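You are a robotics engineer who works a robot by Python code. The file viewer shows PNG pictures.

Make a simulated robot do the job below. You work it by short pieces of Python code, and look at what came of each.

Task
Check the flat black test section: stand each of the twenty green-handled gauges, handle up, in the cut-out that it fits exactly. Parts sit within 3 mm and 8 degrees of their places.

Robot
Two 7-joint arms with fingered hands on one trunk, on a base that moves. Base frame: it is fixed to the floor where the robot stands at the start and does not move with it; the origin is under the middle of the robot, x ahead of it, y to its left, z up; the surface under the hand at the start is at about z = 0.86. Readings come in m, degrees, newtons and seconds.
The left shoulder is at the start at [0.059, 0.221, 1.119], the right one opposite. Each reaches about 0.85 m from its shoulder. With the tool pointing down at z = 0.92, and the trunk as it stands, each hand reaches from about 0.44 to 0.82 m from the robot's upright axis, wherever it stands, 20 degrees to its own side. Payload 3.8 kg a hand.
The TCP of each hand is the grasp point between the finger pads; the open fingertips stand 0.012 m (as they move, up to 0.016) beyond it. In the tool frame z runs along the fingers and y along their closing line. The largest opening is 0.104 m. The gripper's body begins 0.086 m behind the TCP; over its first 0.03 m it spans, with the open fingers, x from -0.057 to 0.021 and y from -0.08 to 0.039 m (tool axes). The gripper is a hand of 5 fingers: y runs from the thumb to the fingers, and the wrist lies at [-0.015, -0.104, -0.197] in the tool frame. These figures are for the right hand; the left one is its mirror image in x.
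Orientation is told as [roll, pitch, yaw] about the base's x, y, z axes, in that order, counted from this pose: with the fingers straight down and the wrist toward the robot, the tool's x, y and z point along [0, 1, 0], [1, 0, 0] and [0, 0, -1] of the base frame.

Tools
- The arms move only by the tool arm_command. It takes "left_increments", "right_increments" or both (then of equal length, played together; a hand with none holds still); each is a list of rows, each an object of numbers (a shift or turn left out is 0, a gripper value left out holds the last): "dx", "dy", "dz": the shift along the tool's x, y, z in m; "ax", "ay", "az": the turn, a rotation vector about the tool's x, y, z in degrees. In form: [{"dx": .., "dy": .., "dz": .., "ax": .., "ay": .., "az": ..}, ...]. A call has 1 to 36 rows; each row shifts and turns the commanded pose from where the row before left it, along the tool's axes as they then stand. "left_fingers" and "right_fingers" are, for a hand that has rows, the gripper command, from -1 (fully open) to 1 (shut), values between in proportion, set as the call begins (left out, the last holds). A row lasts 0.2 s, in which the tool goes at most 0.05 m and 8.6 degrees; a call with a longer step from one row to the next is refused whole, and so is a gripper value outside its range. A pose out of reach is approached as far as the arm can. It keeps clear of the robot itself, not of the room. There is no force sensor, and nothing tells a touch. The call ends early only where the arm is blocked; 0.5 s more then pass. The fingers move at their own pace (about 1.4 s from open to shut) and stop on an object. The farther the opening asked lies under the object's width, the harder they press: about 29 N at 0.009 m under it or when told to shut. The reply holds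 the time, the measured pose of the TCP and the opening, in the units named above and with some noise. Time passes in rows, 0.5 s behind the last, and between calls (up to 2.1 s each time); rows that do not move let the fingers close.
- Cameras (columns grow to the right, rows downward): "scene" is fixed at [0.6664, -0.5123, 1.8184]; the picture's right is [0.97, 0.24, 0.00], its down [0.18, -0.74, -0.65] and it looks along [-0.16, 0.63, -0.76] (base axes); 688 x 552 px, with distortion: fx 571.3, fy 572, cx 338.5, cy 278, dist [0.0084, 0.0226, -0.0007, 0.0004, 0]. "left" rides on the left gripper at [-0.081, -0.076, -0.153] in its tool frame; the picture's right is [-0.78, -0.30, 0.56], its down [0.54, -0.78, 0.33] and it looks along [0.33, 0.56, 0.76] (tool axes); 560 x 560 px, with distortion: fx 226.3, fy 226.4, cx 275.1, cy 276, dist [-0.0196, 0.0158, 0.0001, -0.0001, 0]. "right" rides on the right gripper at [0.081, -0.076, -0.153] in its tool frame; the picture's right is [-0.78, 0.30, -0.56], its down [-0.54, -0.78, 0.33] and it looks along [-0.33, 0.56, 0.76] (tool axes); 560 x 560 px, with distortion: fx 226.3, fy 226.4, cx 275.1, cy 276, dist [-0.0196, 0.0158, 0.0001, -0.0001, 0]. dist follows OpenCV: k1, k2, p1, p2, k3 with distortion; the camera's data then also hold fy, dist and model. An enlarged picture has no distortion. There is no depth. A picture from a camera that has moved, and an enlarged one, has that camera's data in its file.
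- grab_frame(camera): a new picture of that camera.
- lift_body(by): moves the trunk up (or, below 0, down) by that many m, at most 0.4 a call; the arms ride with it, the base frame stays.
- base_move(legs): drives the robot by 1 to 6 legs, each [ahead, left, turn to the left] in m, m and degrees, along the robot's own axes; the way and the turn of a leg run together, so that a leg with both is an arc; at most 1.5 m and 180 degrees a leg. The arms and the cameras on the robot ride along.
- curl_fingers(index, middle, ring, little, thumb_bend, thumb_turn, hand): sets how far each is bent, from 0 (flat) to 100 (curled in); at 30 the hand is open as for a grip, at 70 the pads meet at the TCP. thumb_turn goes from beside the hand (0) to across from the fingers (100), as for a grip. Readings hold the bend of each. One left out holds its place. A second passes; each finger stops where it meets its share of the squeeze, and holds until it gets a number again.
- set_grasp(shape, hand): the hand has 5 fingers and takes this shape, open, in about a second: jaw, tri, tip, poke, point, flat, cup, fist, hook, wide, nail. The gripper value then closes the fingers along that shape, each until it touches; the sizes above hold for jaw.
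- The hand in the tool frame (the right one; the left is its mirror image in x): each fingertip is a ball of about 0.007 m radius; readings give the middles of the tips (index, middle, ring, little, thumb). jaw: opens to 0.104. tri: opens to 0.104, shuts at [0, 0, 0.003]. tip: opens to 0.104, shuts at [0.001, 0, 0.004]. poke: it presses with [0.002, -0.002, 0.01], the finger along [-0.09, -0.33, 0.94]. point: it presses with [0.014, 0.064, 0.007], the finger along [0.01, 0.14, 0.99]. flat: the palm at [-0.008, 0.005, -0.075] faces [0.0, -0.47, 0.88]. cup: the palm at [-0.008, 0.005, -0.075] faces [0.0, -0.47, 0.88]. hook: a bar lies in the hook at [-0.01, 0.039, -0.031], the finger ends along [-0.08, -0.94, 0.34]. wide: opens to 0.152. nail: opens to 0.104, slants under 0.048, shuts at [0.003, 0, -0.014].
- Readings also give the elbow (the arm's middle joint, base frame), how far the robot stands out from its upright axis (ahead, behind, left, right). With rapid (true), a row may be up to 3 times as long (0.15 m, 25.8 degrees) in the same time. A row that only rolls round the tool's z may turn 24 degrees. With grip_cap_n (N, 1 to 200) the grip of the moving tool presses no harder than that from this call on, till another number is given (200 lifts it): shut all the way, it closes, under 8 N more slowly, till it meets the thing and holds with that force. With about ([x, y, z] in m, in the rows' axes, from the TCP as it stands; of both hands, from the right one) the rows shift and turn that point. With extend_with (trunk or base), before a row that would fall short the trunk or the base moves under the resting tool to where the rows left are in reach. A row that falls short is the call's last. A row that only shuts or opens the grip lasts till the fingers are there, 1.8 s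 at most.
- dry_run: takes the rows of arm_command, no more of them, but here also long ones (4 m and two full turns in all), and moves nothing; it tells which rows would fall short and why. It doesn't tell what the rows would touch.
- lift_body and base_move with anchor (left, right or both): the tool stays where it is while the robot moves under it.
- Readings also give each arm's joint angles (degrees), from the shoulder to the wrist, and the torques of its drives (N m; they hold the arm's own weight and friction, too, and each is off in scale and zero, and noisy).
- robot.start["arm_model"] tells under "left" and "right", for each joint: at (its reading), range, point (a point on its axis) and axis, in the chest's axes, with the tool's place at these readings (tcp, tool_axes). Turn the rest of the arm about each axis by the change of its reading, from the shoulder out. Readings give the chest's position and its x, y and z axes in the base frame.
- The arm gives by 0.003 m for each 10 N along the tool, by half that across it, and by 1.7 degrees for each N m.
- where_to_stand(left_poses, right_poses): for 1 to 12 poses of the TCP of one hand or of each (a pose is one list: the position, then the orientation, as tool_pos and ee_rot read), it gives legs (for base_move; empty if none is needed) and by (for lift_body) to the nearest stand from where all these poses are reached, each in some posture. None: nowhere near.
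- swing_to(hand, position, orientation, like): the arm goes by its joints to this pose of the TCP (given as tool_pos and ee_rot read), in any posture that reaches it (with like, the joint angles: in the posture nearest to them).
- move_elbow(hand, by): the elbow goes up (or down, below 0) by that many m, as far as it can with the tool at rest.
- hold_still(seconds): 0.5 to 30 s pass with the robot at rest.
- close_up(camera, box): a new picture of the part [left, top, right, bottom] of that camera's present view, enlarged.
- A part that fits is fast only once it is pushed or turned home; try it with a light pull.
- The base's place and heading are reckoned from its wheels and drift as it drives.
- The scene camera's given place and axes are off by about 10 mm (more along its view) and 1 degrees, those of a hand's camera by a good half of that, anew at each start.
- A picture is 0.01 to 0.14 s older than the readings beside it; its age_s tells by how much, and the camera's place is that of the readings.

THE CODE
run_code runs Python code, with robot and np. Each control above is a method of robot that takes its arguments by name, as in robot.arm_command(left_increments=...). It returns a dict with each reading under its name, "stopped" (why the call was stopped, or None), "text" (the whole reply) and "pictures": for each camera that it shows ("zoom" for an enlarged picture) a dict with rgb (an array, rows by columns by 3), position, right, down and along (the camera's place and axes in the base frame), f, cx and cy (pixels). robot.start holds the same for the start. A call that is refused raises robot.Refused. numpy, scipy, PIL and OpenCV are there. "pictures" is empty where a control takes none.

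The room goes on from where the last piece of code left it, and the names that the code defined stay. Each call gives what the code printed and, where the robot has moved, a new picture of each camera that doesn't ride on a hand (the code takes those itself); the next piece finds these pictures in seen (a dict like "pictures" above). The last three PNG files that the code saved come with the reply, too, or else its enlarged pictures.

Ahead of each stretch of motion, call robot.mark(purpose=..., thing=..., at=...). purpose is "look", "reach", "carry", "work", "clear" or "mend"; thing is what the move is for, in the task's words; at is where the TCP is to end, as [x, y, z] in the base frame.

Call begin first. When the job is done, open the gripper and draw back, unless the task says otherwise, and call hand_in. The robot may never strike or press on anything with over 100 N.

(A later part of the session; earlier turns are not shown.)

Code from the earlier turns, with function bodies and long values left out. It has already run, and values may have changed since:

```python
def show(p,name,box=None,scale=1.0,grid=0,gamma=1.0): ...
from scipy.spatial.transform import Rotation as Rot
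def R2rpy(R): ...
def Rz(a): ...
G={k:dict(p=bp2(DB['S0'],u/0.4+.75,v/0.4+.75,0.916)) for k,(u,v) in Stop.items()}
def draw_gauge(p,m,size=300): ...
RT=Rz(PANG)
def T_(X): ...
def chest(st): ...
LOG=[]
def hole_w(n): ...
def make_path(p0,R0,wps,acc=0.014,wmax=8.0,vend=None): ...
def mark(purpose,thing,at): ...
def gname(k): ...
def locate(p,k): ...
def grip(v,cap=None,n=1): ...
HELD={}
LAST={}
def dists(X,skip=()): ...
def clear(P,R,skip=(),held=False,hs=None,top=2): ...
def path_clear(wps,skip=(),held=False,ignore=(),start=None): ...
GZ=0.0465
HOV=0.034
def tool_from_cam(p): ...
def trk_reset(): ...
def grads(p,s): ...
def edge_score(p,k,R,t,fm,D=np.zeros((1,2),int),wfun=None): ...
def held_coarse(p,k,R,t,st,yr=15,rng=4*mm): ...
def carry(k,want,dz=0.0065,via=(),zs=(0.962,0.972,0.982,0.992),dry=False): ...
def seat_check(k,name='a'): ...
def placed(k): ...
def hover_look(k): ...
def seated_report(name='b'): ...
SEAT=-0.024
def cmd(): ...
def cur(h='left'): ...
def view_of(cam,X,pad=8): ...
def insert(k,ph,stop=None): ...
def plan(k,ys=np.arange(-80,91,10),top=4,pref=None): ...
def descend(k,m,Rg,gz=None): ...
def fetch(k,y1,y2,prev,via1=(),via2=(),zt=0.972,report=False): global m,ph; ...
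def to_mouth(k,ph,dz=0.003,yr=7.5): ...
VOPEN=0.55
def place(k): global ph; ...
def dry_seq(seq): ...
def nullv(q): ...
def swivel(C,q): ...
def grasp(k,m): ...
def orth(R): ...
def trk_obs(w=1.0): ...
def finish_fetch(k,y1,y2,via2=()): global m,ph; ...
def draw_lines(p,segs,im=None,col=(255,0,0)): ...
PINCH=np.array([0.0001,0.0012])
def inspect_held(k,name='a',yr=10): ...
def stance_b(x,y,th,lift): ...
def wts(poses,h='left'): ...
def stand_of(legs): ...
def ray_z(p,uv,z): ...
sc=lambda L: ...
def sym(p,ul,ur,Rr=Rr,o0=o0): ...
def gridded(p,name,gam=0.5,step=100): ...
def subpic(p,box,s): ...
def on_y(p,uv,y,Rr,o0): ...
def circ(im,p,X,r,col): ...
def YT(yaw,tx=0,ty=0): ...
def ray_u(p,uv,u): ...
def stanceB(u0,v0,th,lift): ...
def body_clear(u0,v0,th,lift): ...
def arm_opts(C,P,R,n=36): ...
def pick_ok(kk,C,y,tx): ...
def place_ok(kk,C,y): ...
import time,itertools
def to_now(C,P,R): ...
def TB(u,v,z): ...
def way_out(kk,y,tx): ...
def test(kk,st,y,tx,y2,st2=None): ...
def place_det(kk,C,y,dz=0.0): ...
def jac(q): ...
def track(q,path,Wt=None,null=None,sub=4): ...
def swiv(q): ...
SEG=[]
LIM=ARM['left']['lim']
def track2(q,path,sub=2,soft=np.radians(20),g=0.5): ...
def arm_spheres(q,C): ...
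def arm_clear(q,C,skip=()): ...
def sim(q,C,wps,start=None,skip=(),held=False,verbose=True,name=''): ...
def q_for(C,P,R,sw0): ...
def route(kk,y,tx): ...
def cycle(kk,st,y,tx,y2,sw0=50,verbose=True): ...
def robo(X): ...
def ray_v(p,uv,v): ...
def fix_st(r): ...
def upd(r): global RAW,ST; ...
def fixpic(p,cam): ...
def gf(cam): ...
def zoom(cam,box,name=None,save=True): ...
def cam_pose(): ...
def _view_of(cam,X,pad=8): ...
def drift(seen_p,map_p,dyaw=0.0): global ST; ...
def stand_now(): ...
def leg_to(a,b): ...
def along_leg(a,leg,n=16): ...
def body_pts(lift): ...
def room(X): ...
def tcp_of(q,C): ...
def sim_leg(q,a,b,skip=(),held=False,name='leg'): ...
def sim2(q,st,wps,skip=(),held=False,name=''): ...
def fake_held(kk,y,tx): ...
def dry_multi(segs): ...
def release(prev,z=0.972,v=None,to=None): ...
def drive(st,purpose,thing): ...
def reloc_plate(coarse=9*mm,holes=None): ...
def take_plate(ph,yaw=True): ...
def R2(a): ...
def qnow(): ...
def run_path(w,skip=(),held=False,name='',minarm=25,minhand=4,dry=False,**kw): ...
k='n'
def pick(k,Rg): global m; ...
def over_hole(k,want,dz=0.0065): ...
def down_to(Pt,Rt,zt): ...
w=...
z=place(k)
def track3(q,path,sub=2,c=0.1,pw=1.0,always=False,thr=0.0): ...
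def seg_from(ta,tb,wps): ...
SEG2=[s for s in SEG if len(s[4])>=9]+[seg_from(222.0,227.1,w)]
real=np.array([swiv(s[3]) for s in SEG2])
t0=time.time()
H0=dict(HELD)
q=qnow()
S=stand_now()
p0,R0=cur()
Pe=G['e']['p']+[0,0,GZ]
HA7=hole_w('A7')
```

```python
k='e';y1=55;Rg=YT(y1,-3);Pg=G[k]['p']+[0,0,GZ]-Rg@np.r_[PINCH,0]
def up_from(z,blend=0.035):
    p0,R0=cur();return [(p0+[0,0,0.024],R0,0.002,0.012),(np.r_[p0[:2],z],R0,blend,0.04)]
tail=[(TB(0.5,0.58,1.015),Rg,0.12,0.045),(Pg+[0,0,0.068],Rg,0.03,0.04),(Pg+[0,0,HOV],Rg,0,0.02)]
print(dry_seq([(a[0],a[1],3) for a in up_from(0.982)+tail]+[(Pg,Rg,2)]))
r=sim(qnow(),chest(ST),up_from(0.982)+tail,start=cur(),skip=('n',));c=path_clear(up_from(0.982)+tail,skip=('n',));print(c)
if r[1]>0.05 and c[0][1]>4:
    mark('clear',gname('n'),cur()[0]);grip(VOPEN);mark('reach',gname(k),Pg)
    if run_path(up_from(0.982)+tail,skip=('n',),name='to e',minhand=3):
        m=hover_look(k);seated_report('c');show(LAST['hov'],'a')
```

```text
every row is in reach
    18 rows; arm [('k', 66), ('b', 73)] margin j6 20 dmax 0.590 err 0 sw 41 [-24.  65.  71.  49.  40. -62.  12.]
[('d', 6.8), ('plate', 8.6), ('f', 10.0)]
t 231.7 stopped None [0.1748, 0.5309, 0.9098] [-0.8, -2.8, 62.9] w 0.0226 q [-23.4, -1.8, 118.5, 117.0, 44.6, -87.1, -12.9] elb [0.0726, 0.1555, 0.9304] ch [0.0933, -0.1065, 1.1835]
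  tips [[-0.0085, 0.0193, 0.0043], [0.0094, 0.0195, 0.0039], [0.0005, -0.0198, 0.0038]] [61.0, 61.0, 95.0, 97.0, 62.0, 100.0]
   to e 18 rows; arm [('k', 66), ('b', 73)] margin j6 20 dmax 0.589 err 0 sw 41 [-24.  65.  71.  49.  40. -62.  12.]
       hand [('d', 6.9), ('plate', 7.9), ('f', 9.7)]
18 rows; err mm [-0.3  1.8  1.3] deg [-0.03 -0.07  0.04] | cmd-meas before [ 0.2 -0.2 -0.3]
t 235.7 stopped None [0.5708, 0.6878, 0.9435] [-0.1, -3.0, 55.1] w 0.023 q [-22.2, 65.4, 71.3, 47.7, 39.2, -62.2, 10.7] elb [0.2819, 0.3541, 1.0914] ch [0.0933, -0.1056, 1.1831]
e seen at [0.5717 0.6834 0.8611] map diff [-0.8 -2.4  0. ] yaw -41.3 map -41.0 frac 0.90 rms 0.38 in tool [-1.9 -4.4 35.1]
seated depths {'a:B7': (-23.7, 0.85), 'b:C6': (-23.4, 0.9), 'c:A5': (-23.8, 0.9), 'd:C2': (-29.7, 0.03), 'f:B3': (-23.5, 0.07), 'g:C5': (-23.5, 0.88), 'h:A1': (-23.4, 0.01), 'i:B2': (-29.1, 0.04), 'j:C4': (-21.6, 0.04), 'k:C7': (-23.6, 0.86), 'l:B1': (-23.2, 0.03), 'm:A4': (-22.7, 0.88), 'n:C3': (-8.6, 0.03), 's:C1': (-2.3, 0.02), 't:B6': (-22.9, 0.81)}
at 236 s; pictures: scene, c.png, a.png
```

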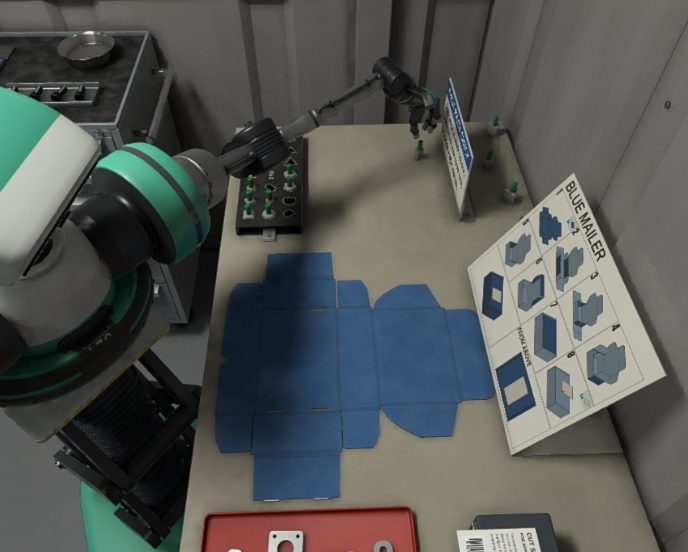

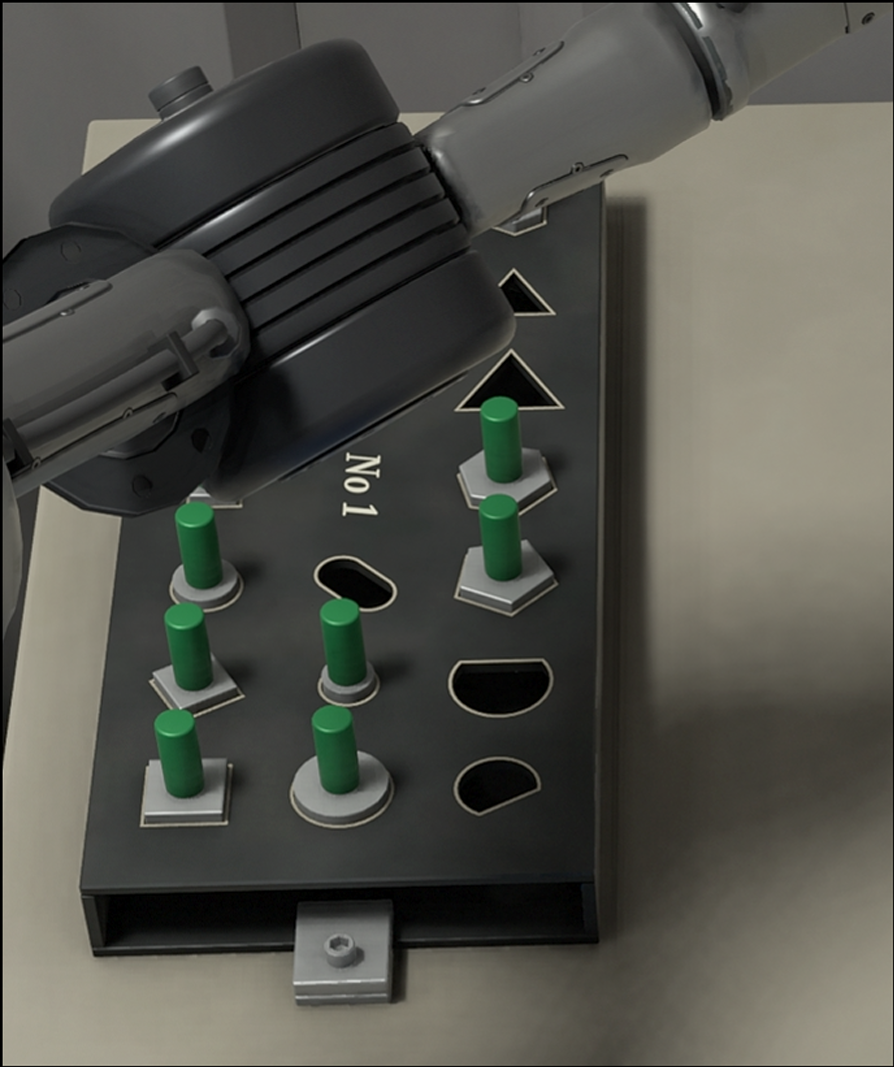

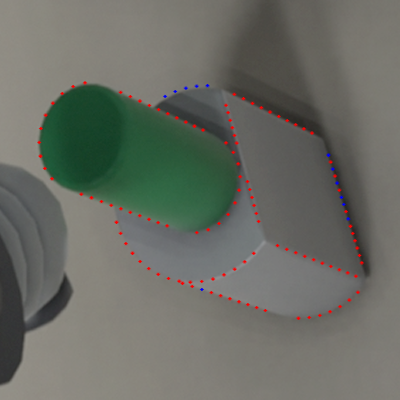

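```python
ok=pick('e',Rg)
if ok:
    S=stand_now();p0,R0=cur();Pt,Rt=over_hole(k,52);Qe=(-0.075,-0.205,-29,S[3])
    w1=[(p0+[0,0,0.012],R0,0.002,0.012),(p0+[0,0,0.075],R0,0.04,0.035),(TB(0.7,0.44,0.987),YT(50,-3),0,0.035)]
    q2=sim(qnow(),chest(ST),w1,start=cur(),skip=(k,))[0];print(path_clear(w1,(k,),True,ignore=('table',)))
    sim_leg(q2,S,Qe,skip=(k,),held=True);sim2(q2,Qe,down_to(Pt,Rt,0.98),skip=(k,),held=True)
    print(dry_multi([(S,[(a[0],a[1],2) for a in w1]),(Qe,[(np.r_[Pt[:2],0.98],Rt,6),(Pt+[0,0,-0.031],Rt,3)])]))
```

```text
4 rows; err mm [0.  0.4 0.6] deg [-0.08 -0.08  0.04] | cmd-meas before [ 0.2 -1.5 -1. ]
t 237.1 stopped None [0.5717, 0.6827, 0.9075] [-0.1, -3.0, 55.1] w 0.023 q [-22.5, 62.7, 67.1, 48.1, 40.8, -58.1, 12.5] elb [0.2742, 0.3486, 1.0777] ch [0.0932, -0.1056, 1.1832]
e seen at [0.5723 0.684  0.8611] map diff [-0.3 -1.7  0. ] yaw -41.3 map -41.0 frac 0.89 rms 0.24 in tool [0.2 2.1 0.3]
t 239.1 stopped None [0.5718, 0.6829, 0.907] [-0.1, -3.0, 55.1] w 0.0026 q [-22.5, 62.7, 67.1, 48.1, 40.8, -58.1, 12.5] elb [0.2742, 0.3486, 1.0777] ch [0.0934, -0.1054, 1.1832]
  tips [[-0.0087, 0.0091, 0.0048], [0.008, 0.0107, 0.0042], [0.0, -0.0097, 0.003]] [68.0, 68.0, 100.0, 100.0, 69.0, 100.0]
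coarse top 0.92 [0.2 1.3] score 0.822 yaw 0.0 tilt [0.1 0.3]
held e dx [ 0.2  -0.02  0.57  0.06 -0.37  0.08] sd [0.21 0.11 0.28 0.06 0.3  0.36] n [(83, 83)] med 0.36
in tool: bottom [ 0.5  0.4 46.4] grip pt [0.5 2.7 2.5] axis deg [-0.1  3.1]
moved by [0.2 0.8 0.1] yaw 0.6
lean in hand 3.1
tool at hole [0.4092 0.2724 0.9428] [-0.1 -3.1 51.7] seated clearance [('plate', 10.3), ('a', 12.4), ('t', 31.2)]
    7 rows; arm [('k', 65), ('a', 68)] margin j1 36 dmax 0.588 err 0 sw 36 [-30.  53.  82.  78.  39. -77.  14.]
[('sign1', 20.1), ('p', 132.1), ('q', 181.3)]
   leg [-0.0679, -0.1405, 8.79] body (23, 'rail') [('plate', 47.1), ('m', 56.9), ('arm:k', 62)] hand ends at [0.463 0.46  0.984] yaw 59
    11 rows; arm [('slab', 162), ('table', 163)] margin j4 21 dmax 0.514 err 0 sw 39 [-32.  28.  72. 123.  35. -86.  28.]
       hand [('plate', 4.9), ('c', 16.1), ('a', 21.0)]
every row is in reach
at 239 s; pictures: scene, b.png
```

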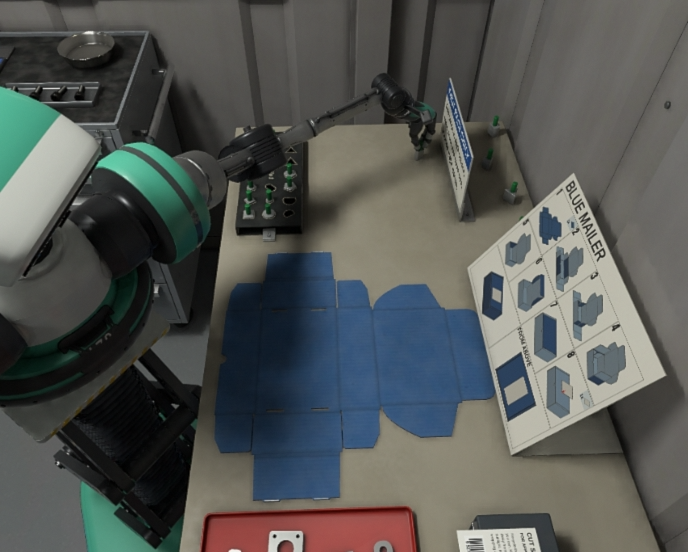

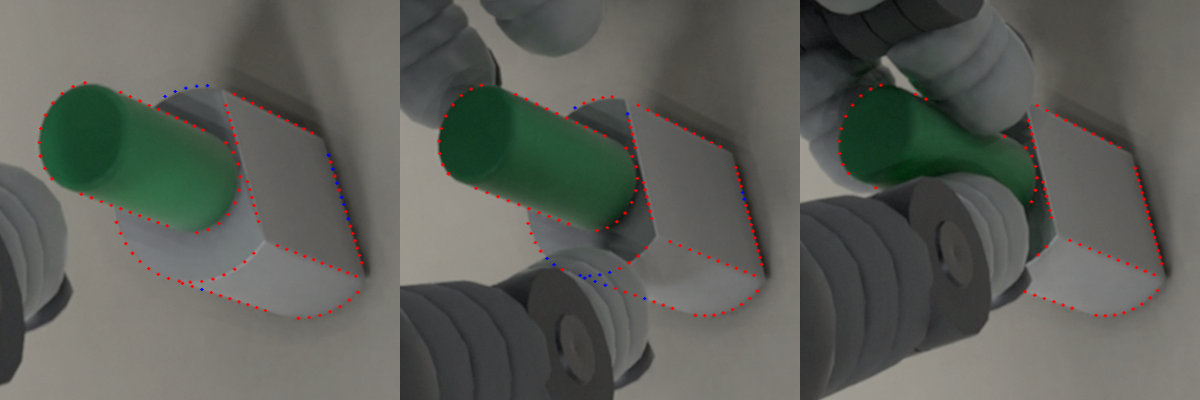

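```python
mark('carry',gname(k),w1[-1][0])
if run_path(w1,skip=(k,),held=True,name='lift e'):
    drive(Qe,'carry',gname(k));print([ST['left_fingertips'][i] for i in(0,1,4)]);ph=reloc_plate()
```

```text
lift e 7 rows; arm [('k', 65), ('a', 68)] margin j1 36 dmax 0.588 err 0 sw 36 [-30.  53.  82.  78.  39. -77.  14.]
       hand [('sign1', 20.1), ('p', 132.1), ('q', 181.3)]
7 rows; err mm [-0.9 -0.2  0.9] deg [0.11 0.14 0.08] | cmd-meas before [-0.1 -0.4 -0.2]
t 241.0 stopped None [0.5452, 0.6202, 0.989] [0.2, -3.0, 50.1] w 0.0036 q [-29.6, 53.1, 81.6, 77.5, 38.4, -77.2, 13.8] elb [0.2269, 0.3496, 1.0518] ch [0.0921, -0.1053, 1.1833]
t 243.1 stopped None [0.3222, 0.5659, 0.9897] [0.2, -3.0, 58.9] w 0.0036 q [-29.6, 53.1, 81.7, 77.4, 38.5, -77.3, 13.7] elb [0.048, 0.2504, 1.0538] ch [-0.0145, -0.2216, 1.1837]
leg [-0.0679, -0.1405, 8.79] took 2.1 s stand (-0.0757, -0.2049, -28.79, 0.057) wanted (-0.075, -0.205, -29, 0.055)
[[-0.0087, 0.0091, 0.0048], [0.0089, 0.0099, 0.0043], [0.0, -0.0097, 0.003]]
plate [ 0.05 -0.05  0.01  0.43  1.04 -0.18] 270 rms 0.24 frac 0.97 ['A1', 'A2', 'A3', 'A4', 'A6', 'A7', 'B1', 'B3', 'B5', 'C1', 'C2', 'C3', 'C4', 'C5']
at 243 s; pictures: scene, c.png
```

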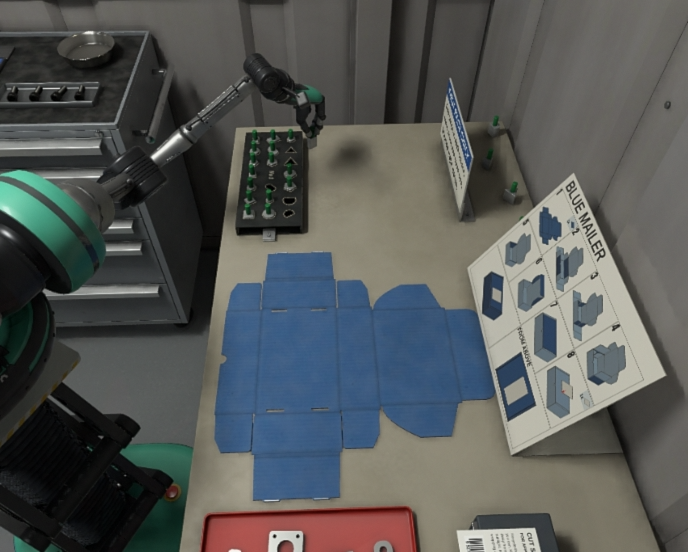

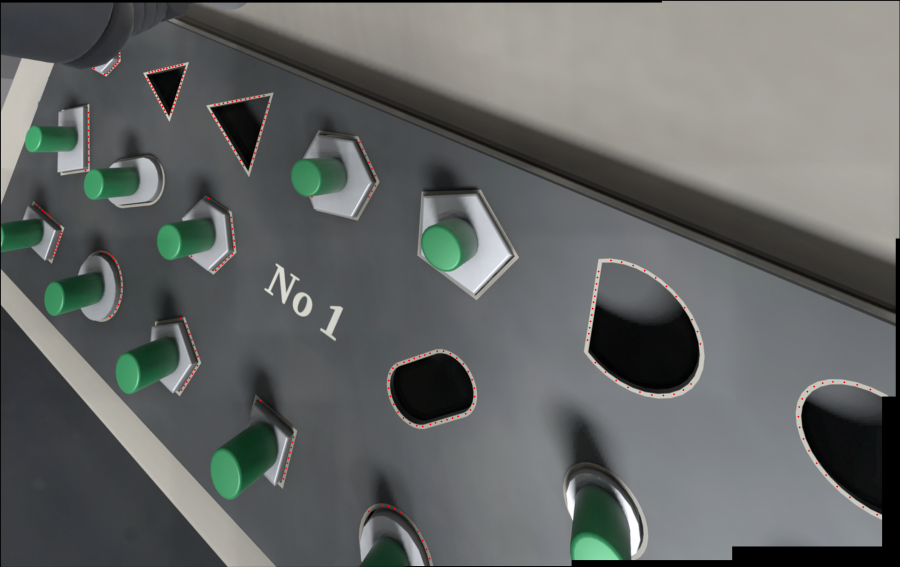

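```python
take_plate(ph,yaw=True);Pt,Rt=over_hole(k,52)
mark('carry',gname(k),Pt+[0,0,SEAT-0.0065])
if run_path(down_to(Pt,Rt,0.975),skip=(k,),held=True,name='e to A7',post=1):
    print([ST['left_fingertips'][i] for i in(0,1,4)],ST['left_bend']);ph=inspect_held(k)
```

```text
drift mended: mm [-0.4 -1. ] deg -0.01 | stand (-0.0765, -0.2058, -28.8, 0.057)
tool at hole [0.4092 0.2724 0.9428] [-0.1 -3.1 51.7] seated clearance [('plate', 10.3), ('a', 12.4), ('t', 31.2)]
   e to A7 10 rows; arm [('slab', 162), ('table', 163)] margin j4 22 dmax 0.513 err 0 sw 39 [-32.  27.  73. 122.  35. -85.  27.]
       hand [('plate', 4.9), ('c', 18.1), ('a', 21.0)]
11 rows; err mm [-1.2 -0.1 -0.3] deg [-0.09  0.31 -0.02] | cmd-meas before [-0. -0. -0.]
t 246.0 stopped None [0.3147, 0.3773, 0.9431] [0.1, -2.8, 51.69] w 0.0036 q [-32.2, 27.5, 73.2, 122.1, 34.8, -85.6, 26.5] elb [-0.0343, 0.1723, 0.9818] ch [-0.0148, -0.2208, 1.184]
[[-0.0086, 0.0078, 0.0045], [0.0092, 0.0093, 0.0047], [0.0013, -0.0097, 0.0024]] [70.0, 69.0, 100.0, 100.0, 69.0, 100.0]
plate [ 0.01  0.    0.1  -1.36 -0.44  0.08] 70 0.21 ['A7', 'B6', 'B7', 'C6', 'C7']
coarse top 0.97 [-0.7  1.3] score 0.842 yaw 0.0 tilt [0.1 1.4]
held e dx [ 0.52 -0.43 -0.84 -0.03 -0.91  0.7 ] sd [0.26 0.13 0.27 0.07 0.4  0.48] n [(84, 84)] med 0.14
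  rel: bottom mm [-0.46 -0.37  6.84] tilt deg [-0.3   0.92] yaw -0.96
scene shift [-1.18 -0.31  0.14]
held e dx [-0.12  0.03  0.01  0.02 -0.09  0.2 ] sd [0.18 0.12 0.25 0.06 0.17 0.18] n [(82, 84), (94, 95)] med 0.43
  rel: bottom mm [-0.45 -0.55  7.05] tilt deg [-0.27  1.03] yaw -0.94
in tool: bottom [ 0.3 -0.2 46. ] grip pt [1.  2.4 2.1] axis deg [1.  3.4]
slip in hand mm [-0.3 -0.6 -0.9] deg [ 0.4 -1.1  0.8]
at 246 s; pictures: scene, a.png
```

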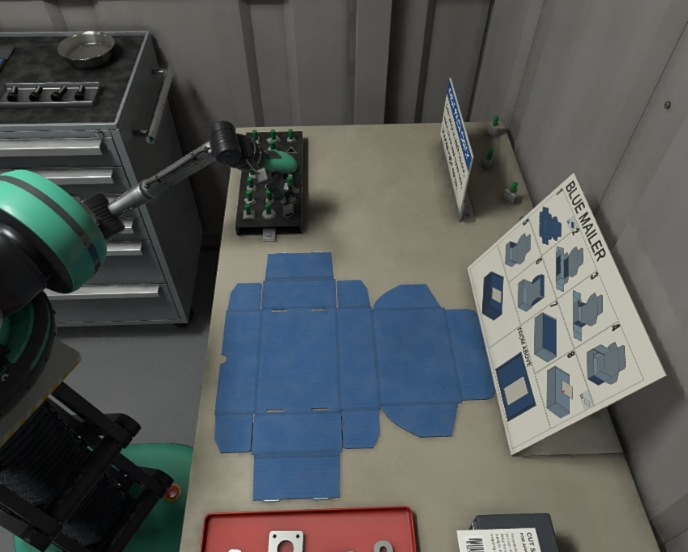

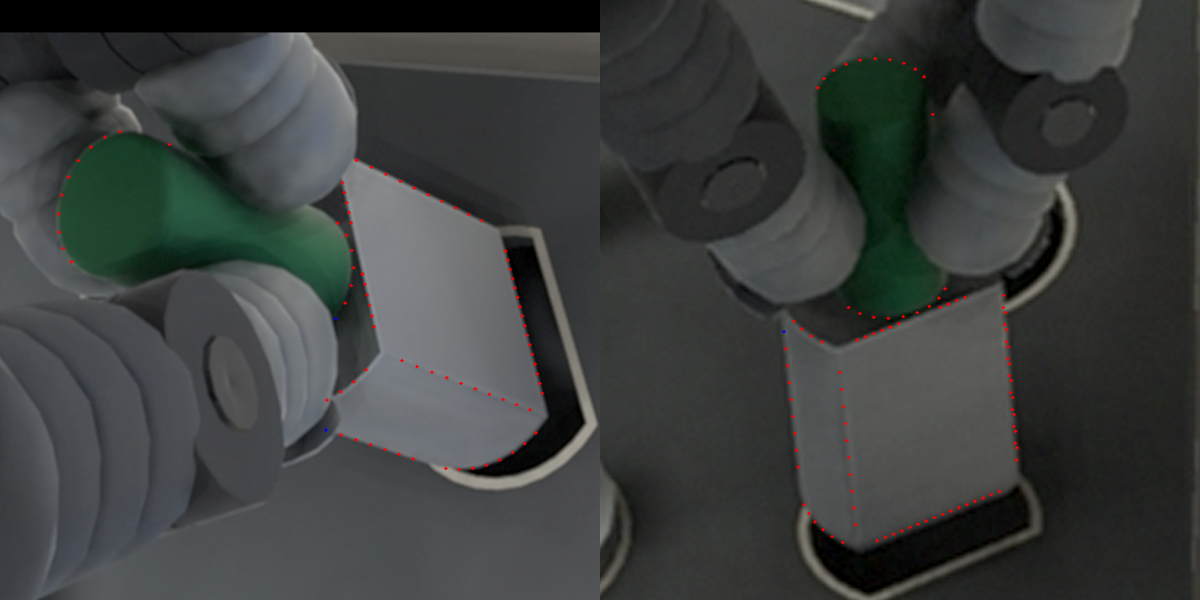

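```python
z=place(k)
print(z)
```

```text
2 rows; err mm [-0.2 -0.3 -0.7] deg [-0.07  0.03  0.05] | cmd-meas before [0.4 0.  0.1]
t 246.7 stopped None [0.315, 0.3768, 0.9381] [1.0, -3.3, 52.69] w 0.0036 q [-32.3, 27.0, 71.9, 122.7, 32.5, -85.1, 27.9] elb [-0.0318, 0.1743, 0.9797] ch [-0.0148, -0.2208, 1.184]
[[-0.0086, 0.0078, 0.0045], [0.0092, 0.0093, 0.0047], [0.0013, -0.0097, 0.0024]] [70.0, 69.0, 100.0, 100.0, 69.0, 100.0]
plate [-0.03  0.08  0.04 -0.92 -0.16  0.08] 66 0.17 ['A7', 'B6', 'B7', 'C6', 'C7']
coarse top 0.98 [-0.   0.4] score 0.859 yaw 0.0 tilt [-0.1  0.7]
held e dx [ 1.36 -0.11  0.16 -0.02 -0.99  0.37] sd [0.24 0.13 0.29 0.07 0.39 0.48] n [(81, 84)] med 0.46
  rel: bottom mm [-0.42 -0.7   2.69] tilt deg [-0.27 -0.65] yaw 0.27
scene shift [-0.84 -0.15  0.17]
held e dx [-0.52  0.06 -0.13  0.    0.54 -0.39] sd [0.19 0.12 0.26 0.07 0.2  0.2 ] n [(83, 84), (88, 93)] med 0.57
  rel: bottom mm [-0.45 -0.55  2.3 ] tilt deg [-0.22 -0.13] yaw 0.14
in tool: bottom [ 0.2 -0.1 46. ] grip pt [0.9 2.3 2.1] axis deg [1.  3.2]
slip in hand mm [-0.1  0.1  0. ] deg [-0.2 -0.  -0. ]
7 rows; err mm [0.7 0.5 0.5] deg [ 0.13 -0.19  0.06] | cmd-meas before [0.3 0.2 0.5]
t 248.5 stopped None [0.3162, 0.3781, 0.9111] [0.9, -3.4, 52.59] w 0.0036 q [-32.0, 24.8, 68.8, 121.1, 30.2, -81.0, 27.7] elb [-0.0362, 0.1602, 0.9766] ch [-0.0152, -0.2213, 1.1841]
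[[-0.0086, 0.0078, 0.0045], [0.0092, 0.0093, 0.0047], [0.0013, -0.0097, 0.0024]] [70.0, 69.0, 100.0, 100.0, 69.0, 100.0]
depth by handle top: -23.2 mm (seat -24.0) score 0.97 | by arm -24.5 map only
-0.023249999999999993
at 249 s; pictures: scene, b.png, a.png
```

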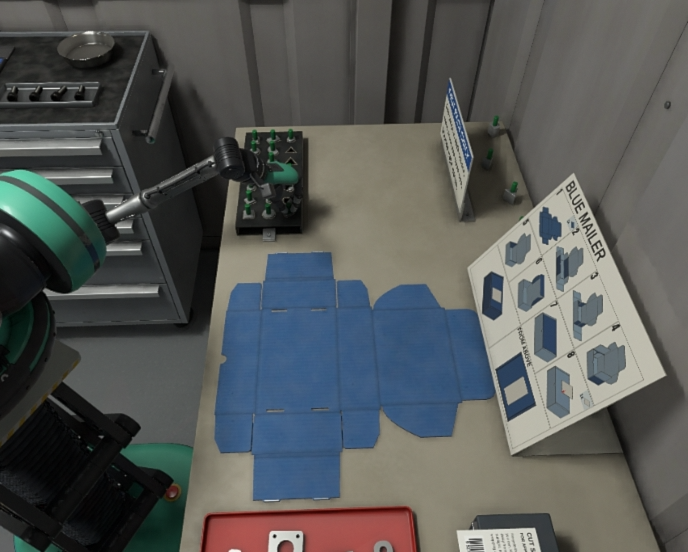

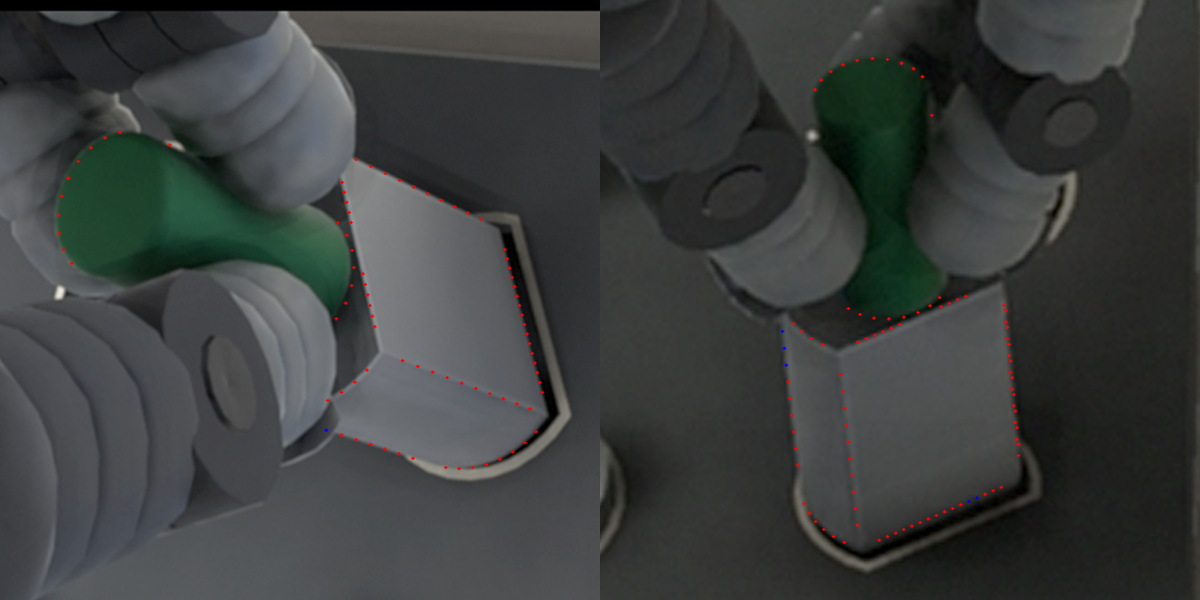

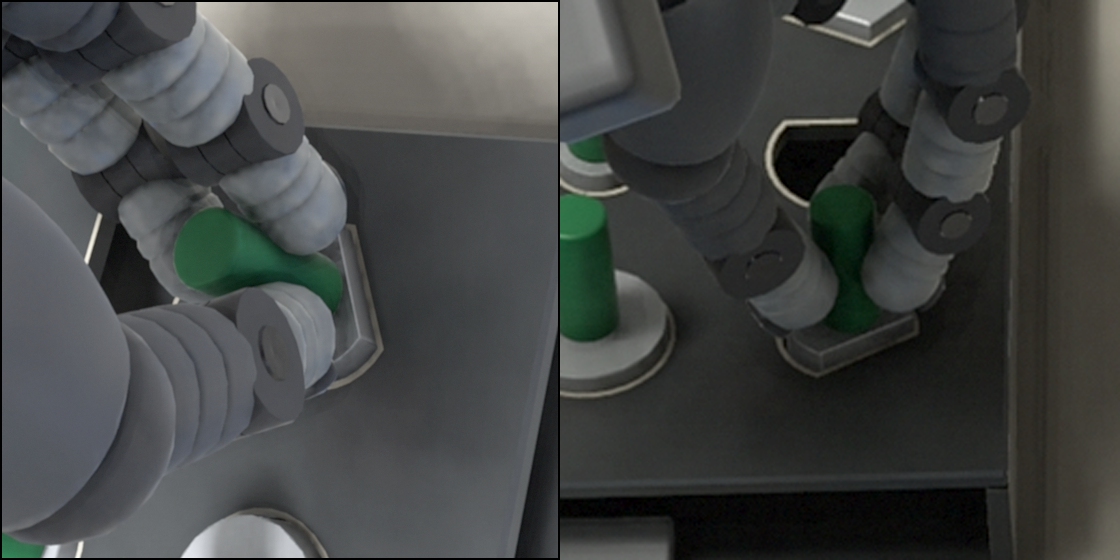

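```python
placed('e')
def remap(P,R,a,b):
    """pose that, with the base at a, is the same to the chest as P,R with the base at b"""
    M=RT@Rz(np.radians(a[2]-b[2]))@RT.T;return M@(P-TB(b[0],b[1],0))+TB(a[0],a[1],0),M@R
def trip(kk,prev,B,ready,w_in,y1,tx,w_out,Q,y2,zt=0.985,via_hole=()):
    H0=dict(HELD);A=stand_now();Pg=G[kk]['p']+[0,0,GZ];Rg=YT(y1,tx);ra=remap(*ready,A,B);print('ready now at',T_(ra[0]).round(3),'yaw %.0f'%R2rpy(ra[1])[2])
    w0=up_from(zt)+[(ra[0],ra[1],0,0.045)];q=sim(qnow(),chest(ST),w0,start=cur(),skip=(prev,),name='out')[0];print('       hand',path_clear(w0,(prev,)))
    sim_leg(q,A,B);w1=w_in+[(Pg+[0,0,HOV],Rg,0.005,0.03),(Pg,Rg,0,0.012)];q=sim2(q,B,w1,skip=(kk,),name='in')
    fake_held(kk,y1,tx);w2=[(Pg+[0,0,0.012],Rg,0.002,0.012)]+w_out;q=sim2(q,B,w2,skip=(kk,),held=True,name='back');sim_leg(q,B,Q,skip=(kk,),held=True)
    H=hole_w(G[kk]['hole']);Rh=YT(y2,tx);w3=list(via_hole)+down_to(H+[0,0,0.053],Rh,0.98);q=sim2(q,Q,w3,skip=(kk,),held=True,name='to hole')
    n_=lambda w,n:[(a[0],a[1],n) for a in w]
    print('   DRY',dry_multi([(A,n_(w0[1:],2)),(B,n_(w1,2)+n_(w2[1:],2)),(Q,n_(w3[:-2],4)+[(H+[0,0,SEAT+GZ],Rh,2)])]));HELD.update(H0)
L_=stand_now()[3];Pr_=G['r']['p']+[0,0,GZ];y1=22;Rg=YT(y1,-3)
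for B,Q in (((0.06,-0.04,-50,L_),(-0.03,-0.15,-28,L_)),((0.055,0.0,-48,L_),(-0.04,-0.13,-28,L_))):
    print(B,Q)
    trip('r','e',B,(TB(0.745,0.17,0.985),Rg),[(Pr_+[0,0,0.06],Rg,0.03,0.04)],y1,-3,[(Pr_+[0,0,0.06],Rg,0.03,0.035),(TB(0.745,0.17,0.99),Rg,0,0.04)],Q,y1+47)
```

```text
(0.06, -0.04, -50, 0.057) (-0.03, -0.15, -28, 0.057)
ready now at [0.487 0.238 0.985] yaw 43
   out 8 rows; arm [('slab', 149), ('table', 150)] margin j4 21 dmax 0.390 err 0 sw 41 [-27.  44.  67. 114.  39. -88.  27.]
       hand [('plate', 8.7), ('a', 12.8), ('t', 31.0)]
   leg [0.0002, 0.2156, -21.2] body (23, 'rail') [('arm:a', 20), ('arm:k', 22), ('arm:t', 29)] hand ends at [0.742 0.183 0.982] yaw 23
   in 11 rows; arm [('a', 23), ('e', 30)] margin j6 28 dmax 0.587 err 0 sw 74 [  3.  79.   9.  50.  65. -48.  20.]
       hand [('sign1', 9.5), ('wall', 14.3), ('table', 35.6)]
   back 10 rows; arm [('a', 28), ('e', 35)] margin j6 27 dmax 0.586 err 0 sw 43 [-28.  46.  67. 114.  40. -88.  29.]
       hand [('wall', 14.3), ('sign1', 18.1), ('sign2', 39.0)]
   leg [-0.0007, -0.143, 22.0] body (23, 'rail') [('arm:a', 28), ('arm:k', 30), ('arm:b', 34)] hand ends at [0.526 0.301 0.99 ] yaw 44
   to hole 10 rows; arm [('slab', 129), ('table', 130)] margin j4 13 dmax 0.384 err 0 sw 38 [-35.  17.  79. 130.  29. -91.  34.]
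       hand [('plate', 4.9), ('c', 15.0), ('g', 22.3)]
   DRY every row is in reach
(0.055, 0.0, -48, 0.057) (-0.04, -0.13, -28, 0.057)
ready now at [0.52  0.182 0.985] yaw 41
   out 9 rows; arm [('slab', 138), ('table', 138)] margin j4 21 dmax 0.389 err 0 sw 45 [-24.  50.  58. 114.  38. -88.  35.]
       hand [('plate', 8.7), ('a', 12.8), ('t', 31.0)]
   leg [-0.0249, 0.2437, -19.2] body (27, 'rail') [('arm:t', 31), ('arm:b', 32), ('arm:k', 35)] hand ends at [0.743 0.183 0.981] yaw 23
   in 11 rows; arm [('t', 35), ('sign1', 35)] margin j6 28 dmax 0.587 err 3 sw 34 [ 31.  59.  17.  50.  32. -61.  13.]
       hand [('sign1', 9.3), ('wall', 14.3), ('table', 35.6)]
   back 10 rows; arm [('e', -4), ('a', -1)] margin j6 19 dmax 0.585 err 0 sw 30 [ -6.  43.  52. 114.  28. -96.  26.]
       hand [('wall', 14.3), ('sign1', 18.1), ('sign2', 39.0)]
   leg [0.0052, -0.1617, 20.0] body (27, 'rail') [('arm:a', -5), ('arm:e', -4), ('arm:k', -3)] hand ends at [0.55  0.266 0.99 ] yaw 42
   to hole 11 rows; arm [('slab', 73), ('table', 74)] margin j4 11 dmax 0.384 err 0 sw 23 [-20.  15.  77. 132.  19. -98.  26.]
       hand [('plate', 4.9), ('c', 15.1), ('g', 22.3)]
   DRY every row is in reach
at 249 s; pictures: scene
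```

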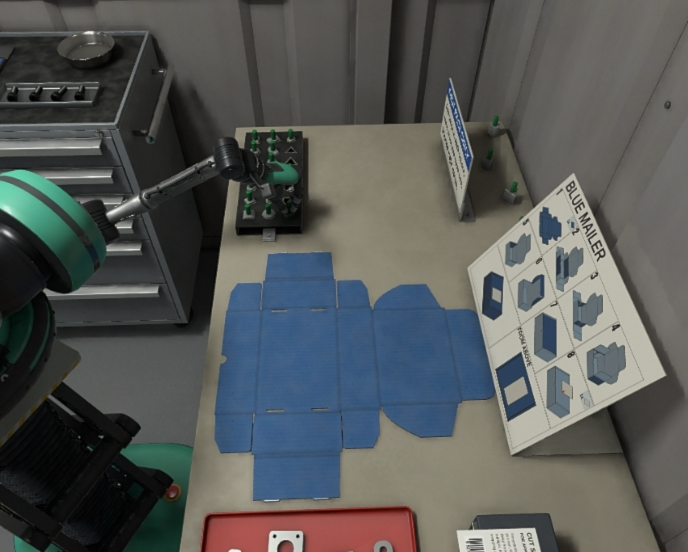

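```python
for B,Q,rd in (((0.06,-0.06,-54,L_),(-0.04,-0.16,-30,L_),(0.755,0.17,1.04)),((0.06,-0.06,-54,L_),(-0.04,-0.16,-30,L_),(0.755,0.17,1.07)),((0.06,-0.075,-57,L_),(-0.04,-0.17,-32,L_),(0.755,0.17,1.05))):
    print(B,Q,rd)
    trip('r','e',B,(TB(*rd),Rg),[(TB(0.86,0.175,0.995),Rg,0.05,0.045),(Pr_+[0,0,0.06],Rg,0.02,0.04)],y1,-3,[(Pr_+[0,0,0.06],Rg,0.02,0.035),(TB(0.86,0.175,0.995),Rg,0.05,0.045),(TB(*rd),Rg,0,0.04)],Q,y1+47)
```

```text
(0.06, -0.06, -54, 0.057) (-0.04, -0.16, -30, 0.057) (0.755, 0.17, 1.04)
ready now at [0.455 0.299 1.04 ] yaw 47
   out 8 rows; arm [('slab', 159), ('table', 160)] margin j6 21 dmax 0.407 err 0 sw 36 [-29.  46.  81. 110.  43. -94.  21.]
       hand [('plate', 8.7), ('a', 12.8), ('t', 31.0)]
   leg [0.006, 0.2008, -25.2] body (25, 'rail') [('arm:a', 41), ('arm:e', 42), ('arm:k', 42)] hand ends at [0.752 0.183 1.037] yaw 23
   in 11 rows; arm [('sign1', 37), ('e', 44)] margin j6 22 dmax 0.589 err 0 sw 61 [-14.  72.  38.  49.  59. -52.  12.]
       hand [('wall', 14.3), ('sign1', 21.4), ('table', 35.6)]
   back 10 rows; arm [('sign1', 44), ('e', 45)] margin j6 21 dmax 0.588 err 0 sw 37 [-29.  47.  80. 110.  44. -94.  23.]
       hand [('wall', 14.3), ('sign1', 21.4), ('sign2', 39.0)]
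   leg [-0.0075, -0.1423, 24.0] body (25, 'rail') [('arm:a', 43), ('arm:k', 44), ('arm:e', 45)] hand ends at [0.501 0.333 1.04 ] yaw 46
   to hole 10 rows; arm [('slab', 135), ('table', 136)] margin j4 16 dmax 0.400 err 0 sw 35 [-33.  17.  82. 127.  29. -90.  32.]
       hand [('plate', 4.9), ('c', 17.0), ('g', 22.3)]
   DRY every row is in reach
(0.06, -0.06, -54, 0.057) (-0.04, -0.16, -30, 0.057) (0.755, 0.17, 1.07)
ready now at [0.455 0.299 1.07 ] yaw 47
   out 8 rows; arm [('slab', 160), ('table', 161)] margin j6 17 dmax 0.411 err 0 sw 35 [-29.  50.  84. 108.  44. -98.  21.]
       hand [('plate', 8.7), ('a', 12.8), ('t', 31.0)]
   leg [0.006, 0.2008, -25.2] body (25, 'rail') [('arm:a', 54), ('arm:e', 54), ('arm:k', 56)] hand ends at [0.752 0.183 1.067] yaw 23
   in 11 rows; arm [('sign1', 37), ('e', 55)] margin j6 19 dmax 0.589 err 0 sw 63 [-15.  73.  38.  49.  60. -52.  12.]
       hand [('wall', 14.3), ('sign1', 21.4), ('table', 35.6)]
   back 10 rows; arm [('sign1', 44), ('e', 58)] margin j6 18 dmax 0.588 err 0 sw 36 [-29.  51.  83. 109.  45. -97.  22.]
       hand [('wall', 14.3), ('sign1', 21.4), ('sign2', 39.0)]
   leg [-0.0075, -0.1423, 24.0] body (25, 'rail') [('arm:a', 56), ('arm:k', 57), ('arm:e', 58)] hand ends at [0.501 0.333 1.07 ] yaw 46
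   to hole 10 rows; arm [('plate', 136), ('k', 137)] margin j4 16 dmax 0.405 err 0 sw 35 [-33.  17.  82. 127.  29. -91.  31.]
       hand [('plate', 4.9), ('c', 17.0), ('g', 22.3)]
   DRY every row is in reach
(0.06, -0.075, -57, 0.057) (-0.04, -0.17, -32, 0.057) (0.755, 0.17, 1.05)
ready now at [0.421 0.339 1.05 ] yaw 50
   out 8 rows; arm [('k', 164), ('plate', 167)] margin j6 20 dmax 0.413 err 0 sw 33 [-31.  44.  88. 108.  44. -95.  17.]
       hand [('plate', 8.7), ('a', 12.8), ('t', 31.0)]
   leg [0.011, 0.1902, -28.2] body (27, 'rail') [('arm:a', 47), ('arm:k', 47), ('arm:e', 51)] hand ends at [0.752 0.183 1.048] yaw 23
   in 11 rows; arm [('sign1', 38), ('e', 52)] margin j6 21 dmax 0.593 err 0 sw 52 [-17.  68.  52.  47.  54. -54.   5.]
       hand [('wall', 14.3), ('sign1', 21.4), ('table', 35.6)]
   back 10 rows; arm [('sign1', 44), ('e', 53)] margin j6 20 dmax 0.592 err 0 sw 34 [-32.  45.  87. 109.  45. -95.  18.]
       hand [('wall', 14.3), ('sign1', 21.4), ('sign2', 39.0)]
   leg [-0.0048, -0.1389, 25.0] body (27, 'rail') [('arm:k', 47), ('arm:a', 48), ('arm:e', 53)] hand ends at [0.486 0.346 1.05 ] yaw 47
   to hole 9 rows; arm [('slab', 135), ('table', 136)] margin j4 18 dmax 0.406 err 0 sw 34 [-33.  16.  85. 125.  29. -90.  28.]
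       hand [('plate', 4.9), ('c', 17.0), ('g', 22.3)]
   DRY every row is in reach
at 249 s; pictures: scene
```

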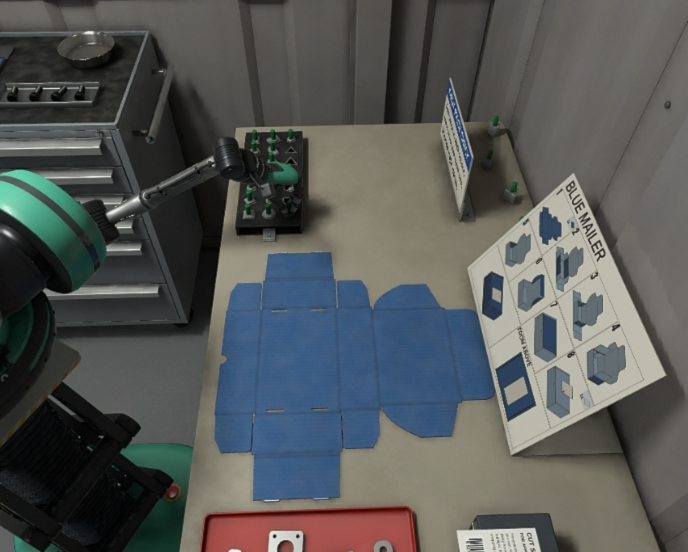

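```python
for B,Q,rd in (((0.06,-0.05,-54,L_),(-0.06,-0.17,-28,L_),(0.86,0.2,1.1)),((0.055,-0.02,-52,L_),(-0.08,-0.15,-28,L_),(0.85,0.2,1.1))):
    print(B,Q,rd)
    trip('r','e',B,(TB(*rd),Rg),[(Pr_+[0,0,0.08],Rg,0.04,0.04)],y1,-3,[(Pr_+[0,0,0.08],Rg,0.04,0.035),(TB(rd[0],rd[1],1.12),Rg,0,0.04)],Q,y1+47)
```

```text
(0.06, -0.05, -54, 0.057) (-0.06, -0.17, -28, 0.057) (0.86, 0.2, 1.1)
ready now at [0.541 0.361 1.1  ] yaw 47
   out 11 rows; arm [('slab', 158), ('plate', 159)] margin j4 21 dmax 0.521 err 0 sw 37 [-26.  69.  79.  77.  45. -88.  14.]
       hand [('plate', 8.7), ('a', 12.8), ('t', 31.0)]
   leg [-0.0007, 0.2084, -25.2] body (25, 'rail') [('sign1', 34.1), ('wall', 90.5), ('sign2', 96.3)] hand ends at [0.857 0.214 1.097] yaw 23
   in 10 rows; arm [('sign1', 37), ('sign2', 128)] margin j6 29 dmax 0.586 err 0 sw 71 [-22.  75.  38.  50.  64. -49.  16.]
       hand [('wall', 14.3), ('sign1', 21.4), ('table', 35.6)]
   back 9 rows; arm [('sign1', 45), ('sign2', 132)] margin j6 26 dmax 0.585 err 0 sw 37 [-25.  72.  79.  76.  46. -89.  15.]
       hand [('wall', 14.3), ('sign1', 21.4), ('sign2', 39.0)]
   leg [-0.0119, -0.1708, 26.0] body (25, 'rail') [('sign1', 20.0), ('wall', 87.7), ('sign2', 88.9)] hand ends at [0.549 0.405 1.12 ] yaw 48
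   to hole 12 rows; arm [('k', 153), ('slab', 154)] margin j6 18 dmax 0.518 err 0 sw 35 [-31.  23.  78. 123.  27. -90.  33.]
       hand [('plate', 4.9), ('c', 17.0), ('g', 22.3)]
   DRY every row is in reach
(0.055, -0.02, -52, 0.057) (-0.08, -0.15, -28, 0.057) (0.85, 0.2, 1.1)
ready now at [0.568 0.31  1.1  ] yaw 45
   out 11 rows; arm [('plate', 154), ('slab', 154)] margin j4 21 dmax 0.509 err 0 sw 43 [-23.  71.  71.  81.  47. -88.  21.]
       hand [('plate', 8.7), ('a', 12.8), ('t', 31.0)]
   leg [-0.0205, 0.2279, -23.2] body (29, 'rail') [('sign1', 33.7), ('wall', 100.2), ('sign2', 100.3)] hand ends at [0.848 0.214 1.097] yaw 23
   in 10 rows; arm [('sign1', 38), ('sign2', 130)] margin j6 29 dmax 0.585 err 0 sw 96 [-31.  88.  23.  51.  81. -40.  26.]
       hand [('wall', 14.3), ('sign1', 21.4), ('table', 35.6)]
   back 9 rows; arm [('sign1', 46), ('sign2', 133)] margin j6 26 dmax 0.584 err 0 sw 43 [-21.  74.  70.  80.  48. -89.  21.]
       hand [('wall', 14.3), ('sign1', 21.4), ('sign2', 39.0)]
   leg [-0.02, -0.1877, 24.0] body (29, 'rail') [('sign1', 20.3), ('sign2', 93.6), ('wall', 97.7)] hand ends at [0.557 0.374 1.12 ] yaw 46
   to hole 12 rows; arm [('k', 158), ('slab', 158)] margin j6 17 dmax 0.507 err 0 sw 36 [-30.  26.  74. 124.  25. -92.  37.]
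       hand [('plate', 4.9), ('c', 17.0), ('g', 22.3)]
   DRY every row is in reach
at 249 s; pictures: scene
```

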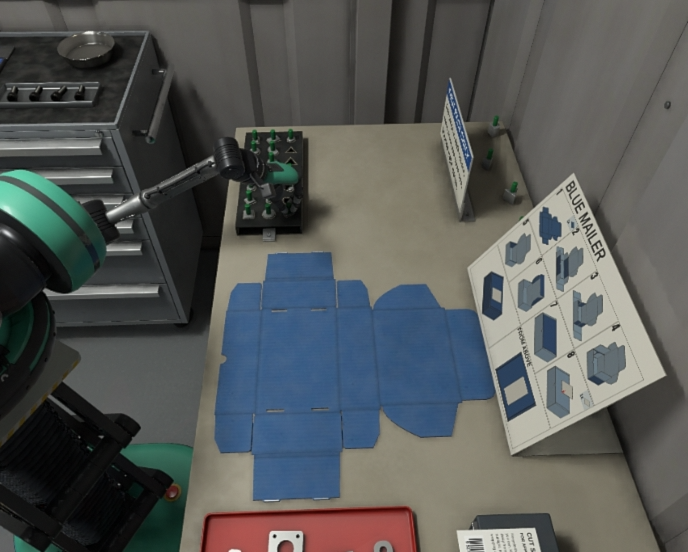

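```python
def set_out(prev,kk,B,ready,v=None,zt=0.985):
    ra=remap(*ready,stand_now(),B);f=lambda:up_from(zt)+[(ra[0],ra[1],0,0.045)]
    t=dry_seq([(a[0],a[1],3) for a in f()]);c=path_clear(f(),(prev,));print(t,c)
    if 'every row' not in t or c[0][1]<1: return
    mark('clear',gname(prev),cur()[0]);grip(v or VOPEN);mark('reach',gname(kk),ra[0])
    if not run_path(f(),skip=(prev,),name='out',minhand=0.5): return
    return drive(B,'reach',gname(kk))
def look_at(keys):
    out={};ims=[]
    for kk in keys:
        try:
            pv=view_of('left',[G[kk]['p'],G[kk]['p']+[0,0,0.055]]);mk=locate(pv,kk);out[kk]=mk;ims.append(draw_gauge(mk['view'],mk,400))
        except Exception as e_: print(kk,'not fitted')
    if ims: show(np.hstack(ims),'a')
    show(gf('left')['rgb'],'b',scale=1.5,gamma=0.75);return out
k='r';B=(0.06,-0.05,-54,L_);Rg=YT(22,-3)
if set_out('e','r',B,(TB(0.86,0.2,1.1),Rg)): seen_=look_at('ropq')
```

```text
every row is in reach [('plate', 8.7), ('a', 12.8), ('t', 31.0)]
t 250.2 stopped None [0.3168, 0.3796, 0.9099] [0.9, -3.4, 52.59] w 0.0228 q [-32.0, 24.8, 68.8, 121.0, 30.1, -80.9, 27.7] elb [-0.0362, 0.1602, 0.9766] ch [-0.0149, -0.2209, 1.184]
  tips [[-0.0094, 0.0189, 0.0041], [0.0078, 0.0176, 0.0039], [0.0004, -0.0198, 0.0027]] [61.0, 61.0, 96.0, 96.0, 62.0, 100.0]
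   out 11 rows; arm [('slab', 157), ('plate', 158)] margin j4 21 dmax 0.521 err 0 sw 37 [-26.  69.  79.  78.  45. -88.  14.]
       hand [('plate', 7.8), ('a', 12.6), ('t', 30.4)]
10 rows; err mm [ 1.5  1.2 -0.8] deg [-0.05 -0.11  0.15] | cmd-meas before [-0.8 -0.9  0.9]
t 252.6 stopped None [0.4191, 0.5022, 1.0996] [-0.1, -3.1, 47.39] w 0.0228 q [-24.6, 69.2, 78.3, 76.5, 44.9, -87.6, 13.6] elb [0.1061, 0.2672, 1.1124] ch [-0.014, -0.2217, 1.1836]
t 254.9 stopped None [0.7741, 0.4309, 1.0992] [-0.1, -3.1, 22.19] w 0.0228 q [-24.6, 69.1, 78.2, 76.8, 44.7, -87.5, 13.6] elb [0.3874, 0.353, 1.1088] ch [0.0736, -0.0393, 1.1824]
leg [-0.0007, 0.2084, -25.2] took 2.3 s stand (0.0566, -0.0577, -54.5, 0.056) wanted (0.06, -0.05, -54, 0.057)
r seen at [0.8343 0.4608 0.8611] map diff [-1.3 -5.8  0. ] yaw -76.0 map -76.1 frac 0.89 rms 0.26 in tool [  5.1  57.2 194.5]
o seen at [0.8123 0.5764 0.8611] map diff [-0.7 -5.1  0. ] yaw -127.4 map -128.1 frac 0.55 rms 0.82 in tool [120.6  80.4 195.6]
p not fitted
q seen at [0.7515 0.8304 0.8611] map diff [ 0.3 -4.7  0. ] yaw -141.4 map -140.4 frac 0.81 rms 0.38 in tool [378.8 119.7 197.3]
at 255 s; pictures: scene, a.png, b.png
```

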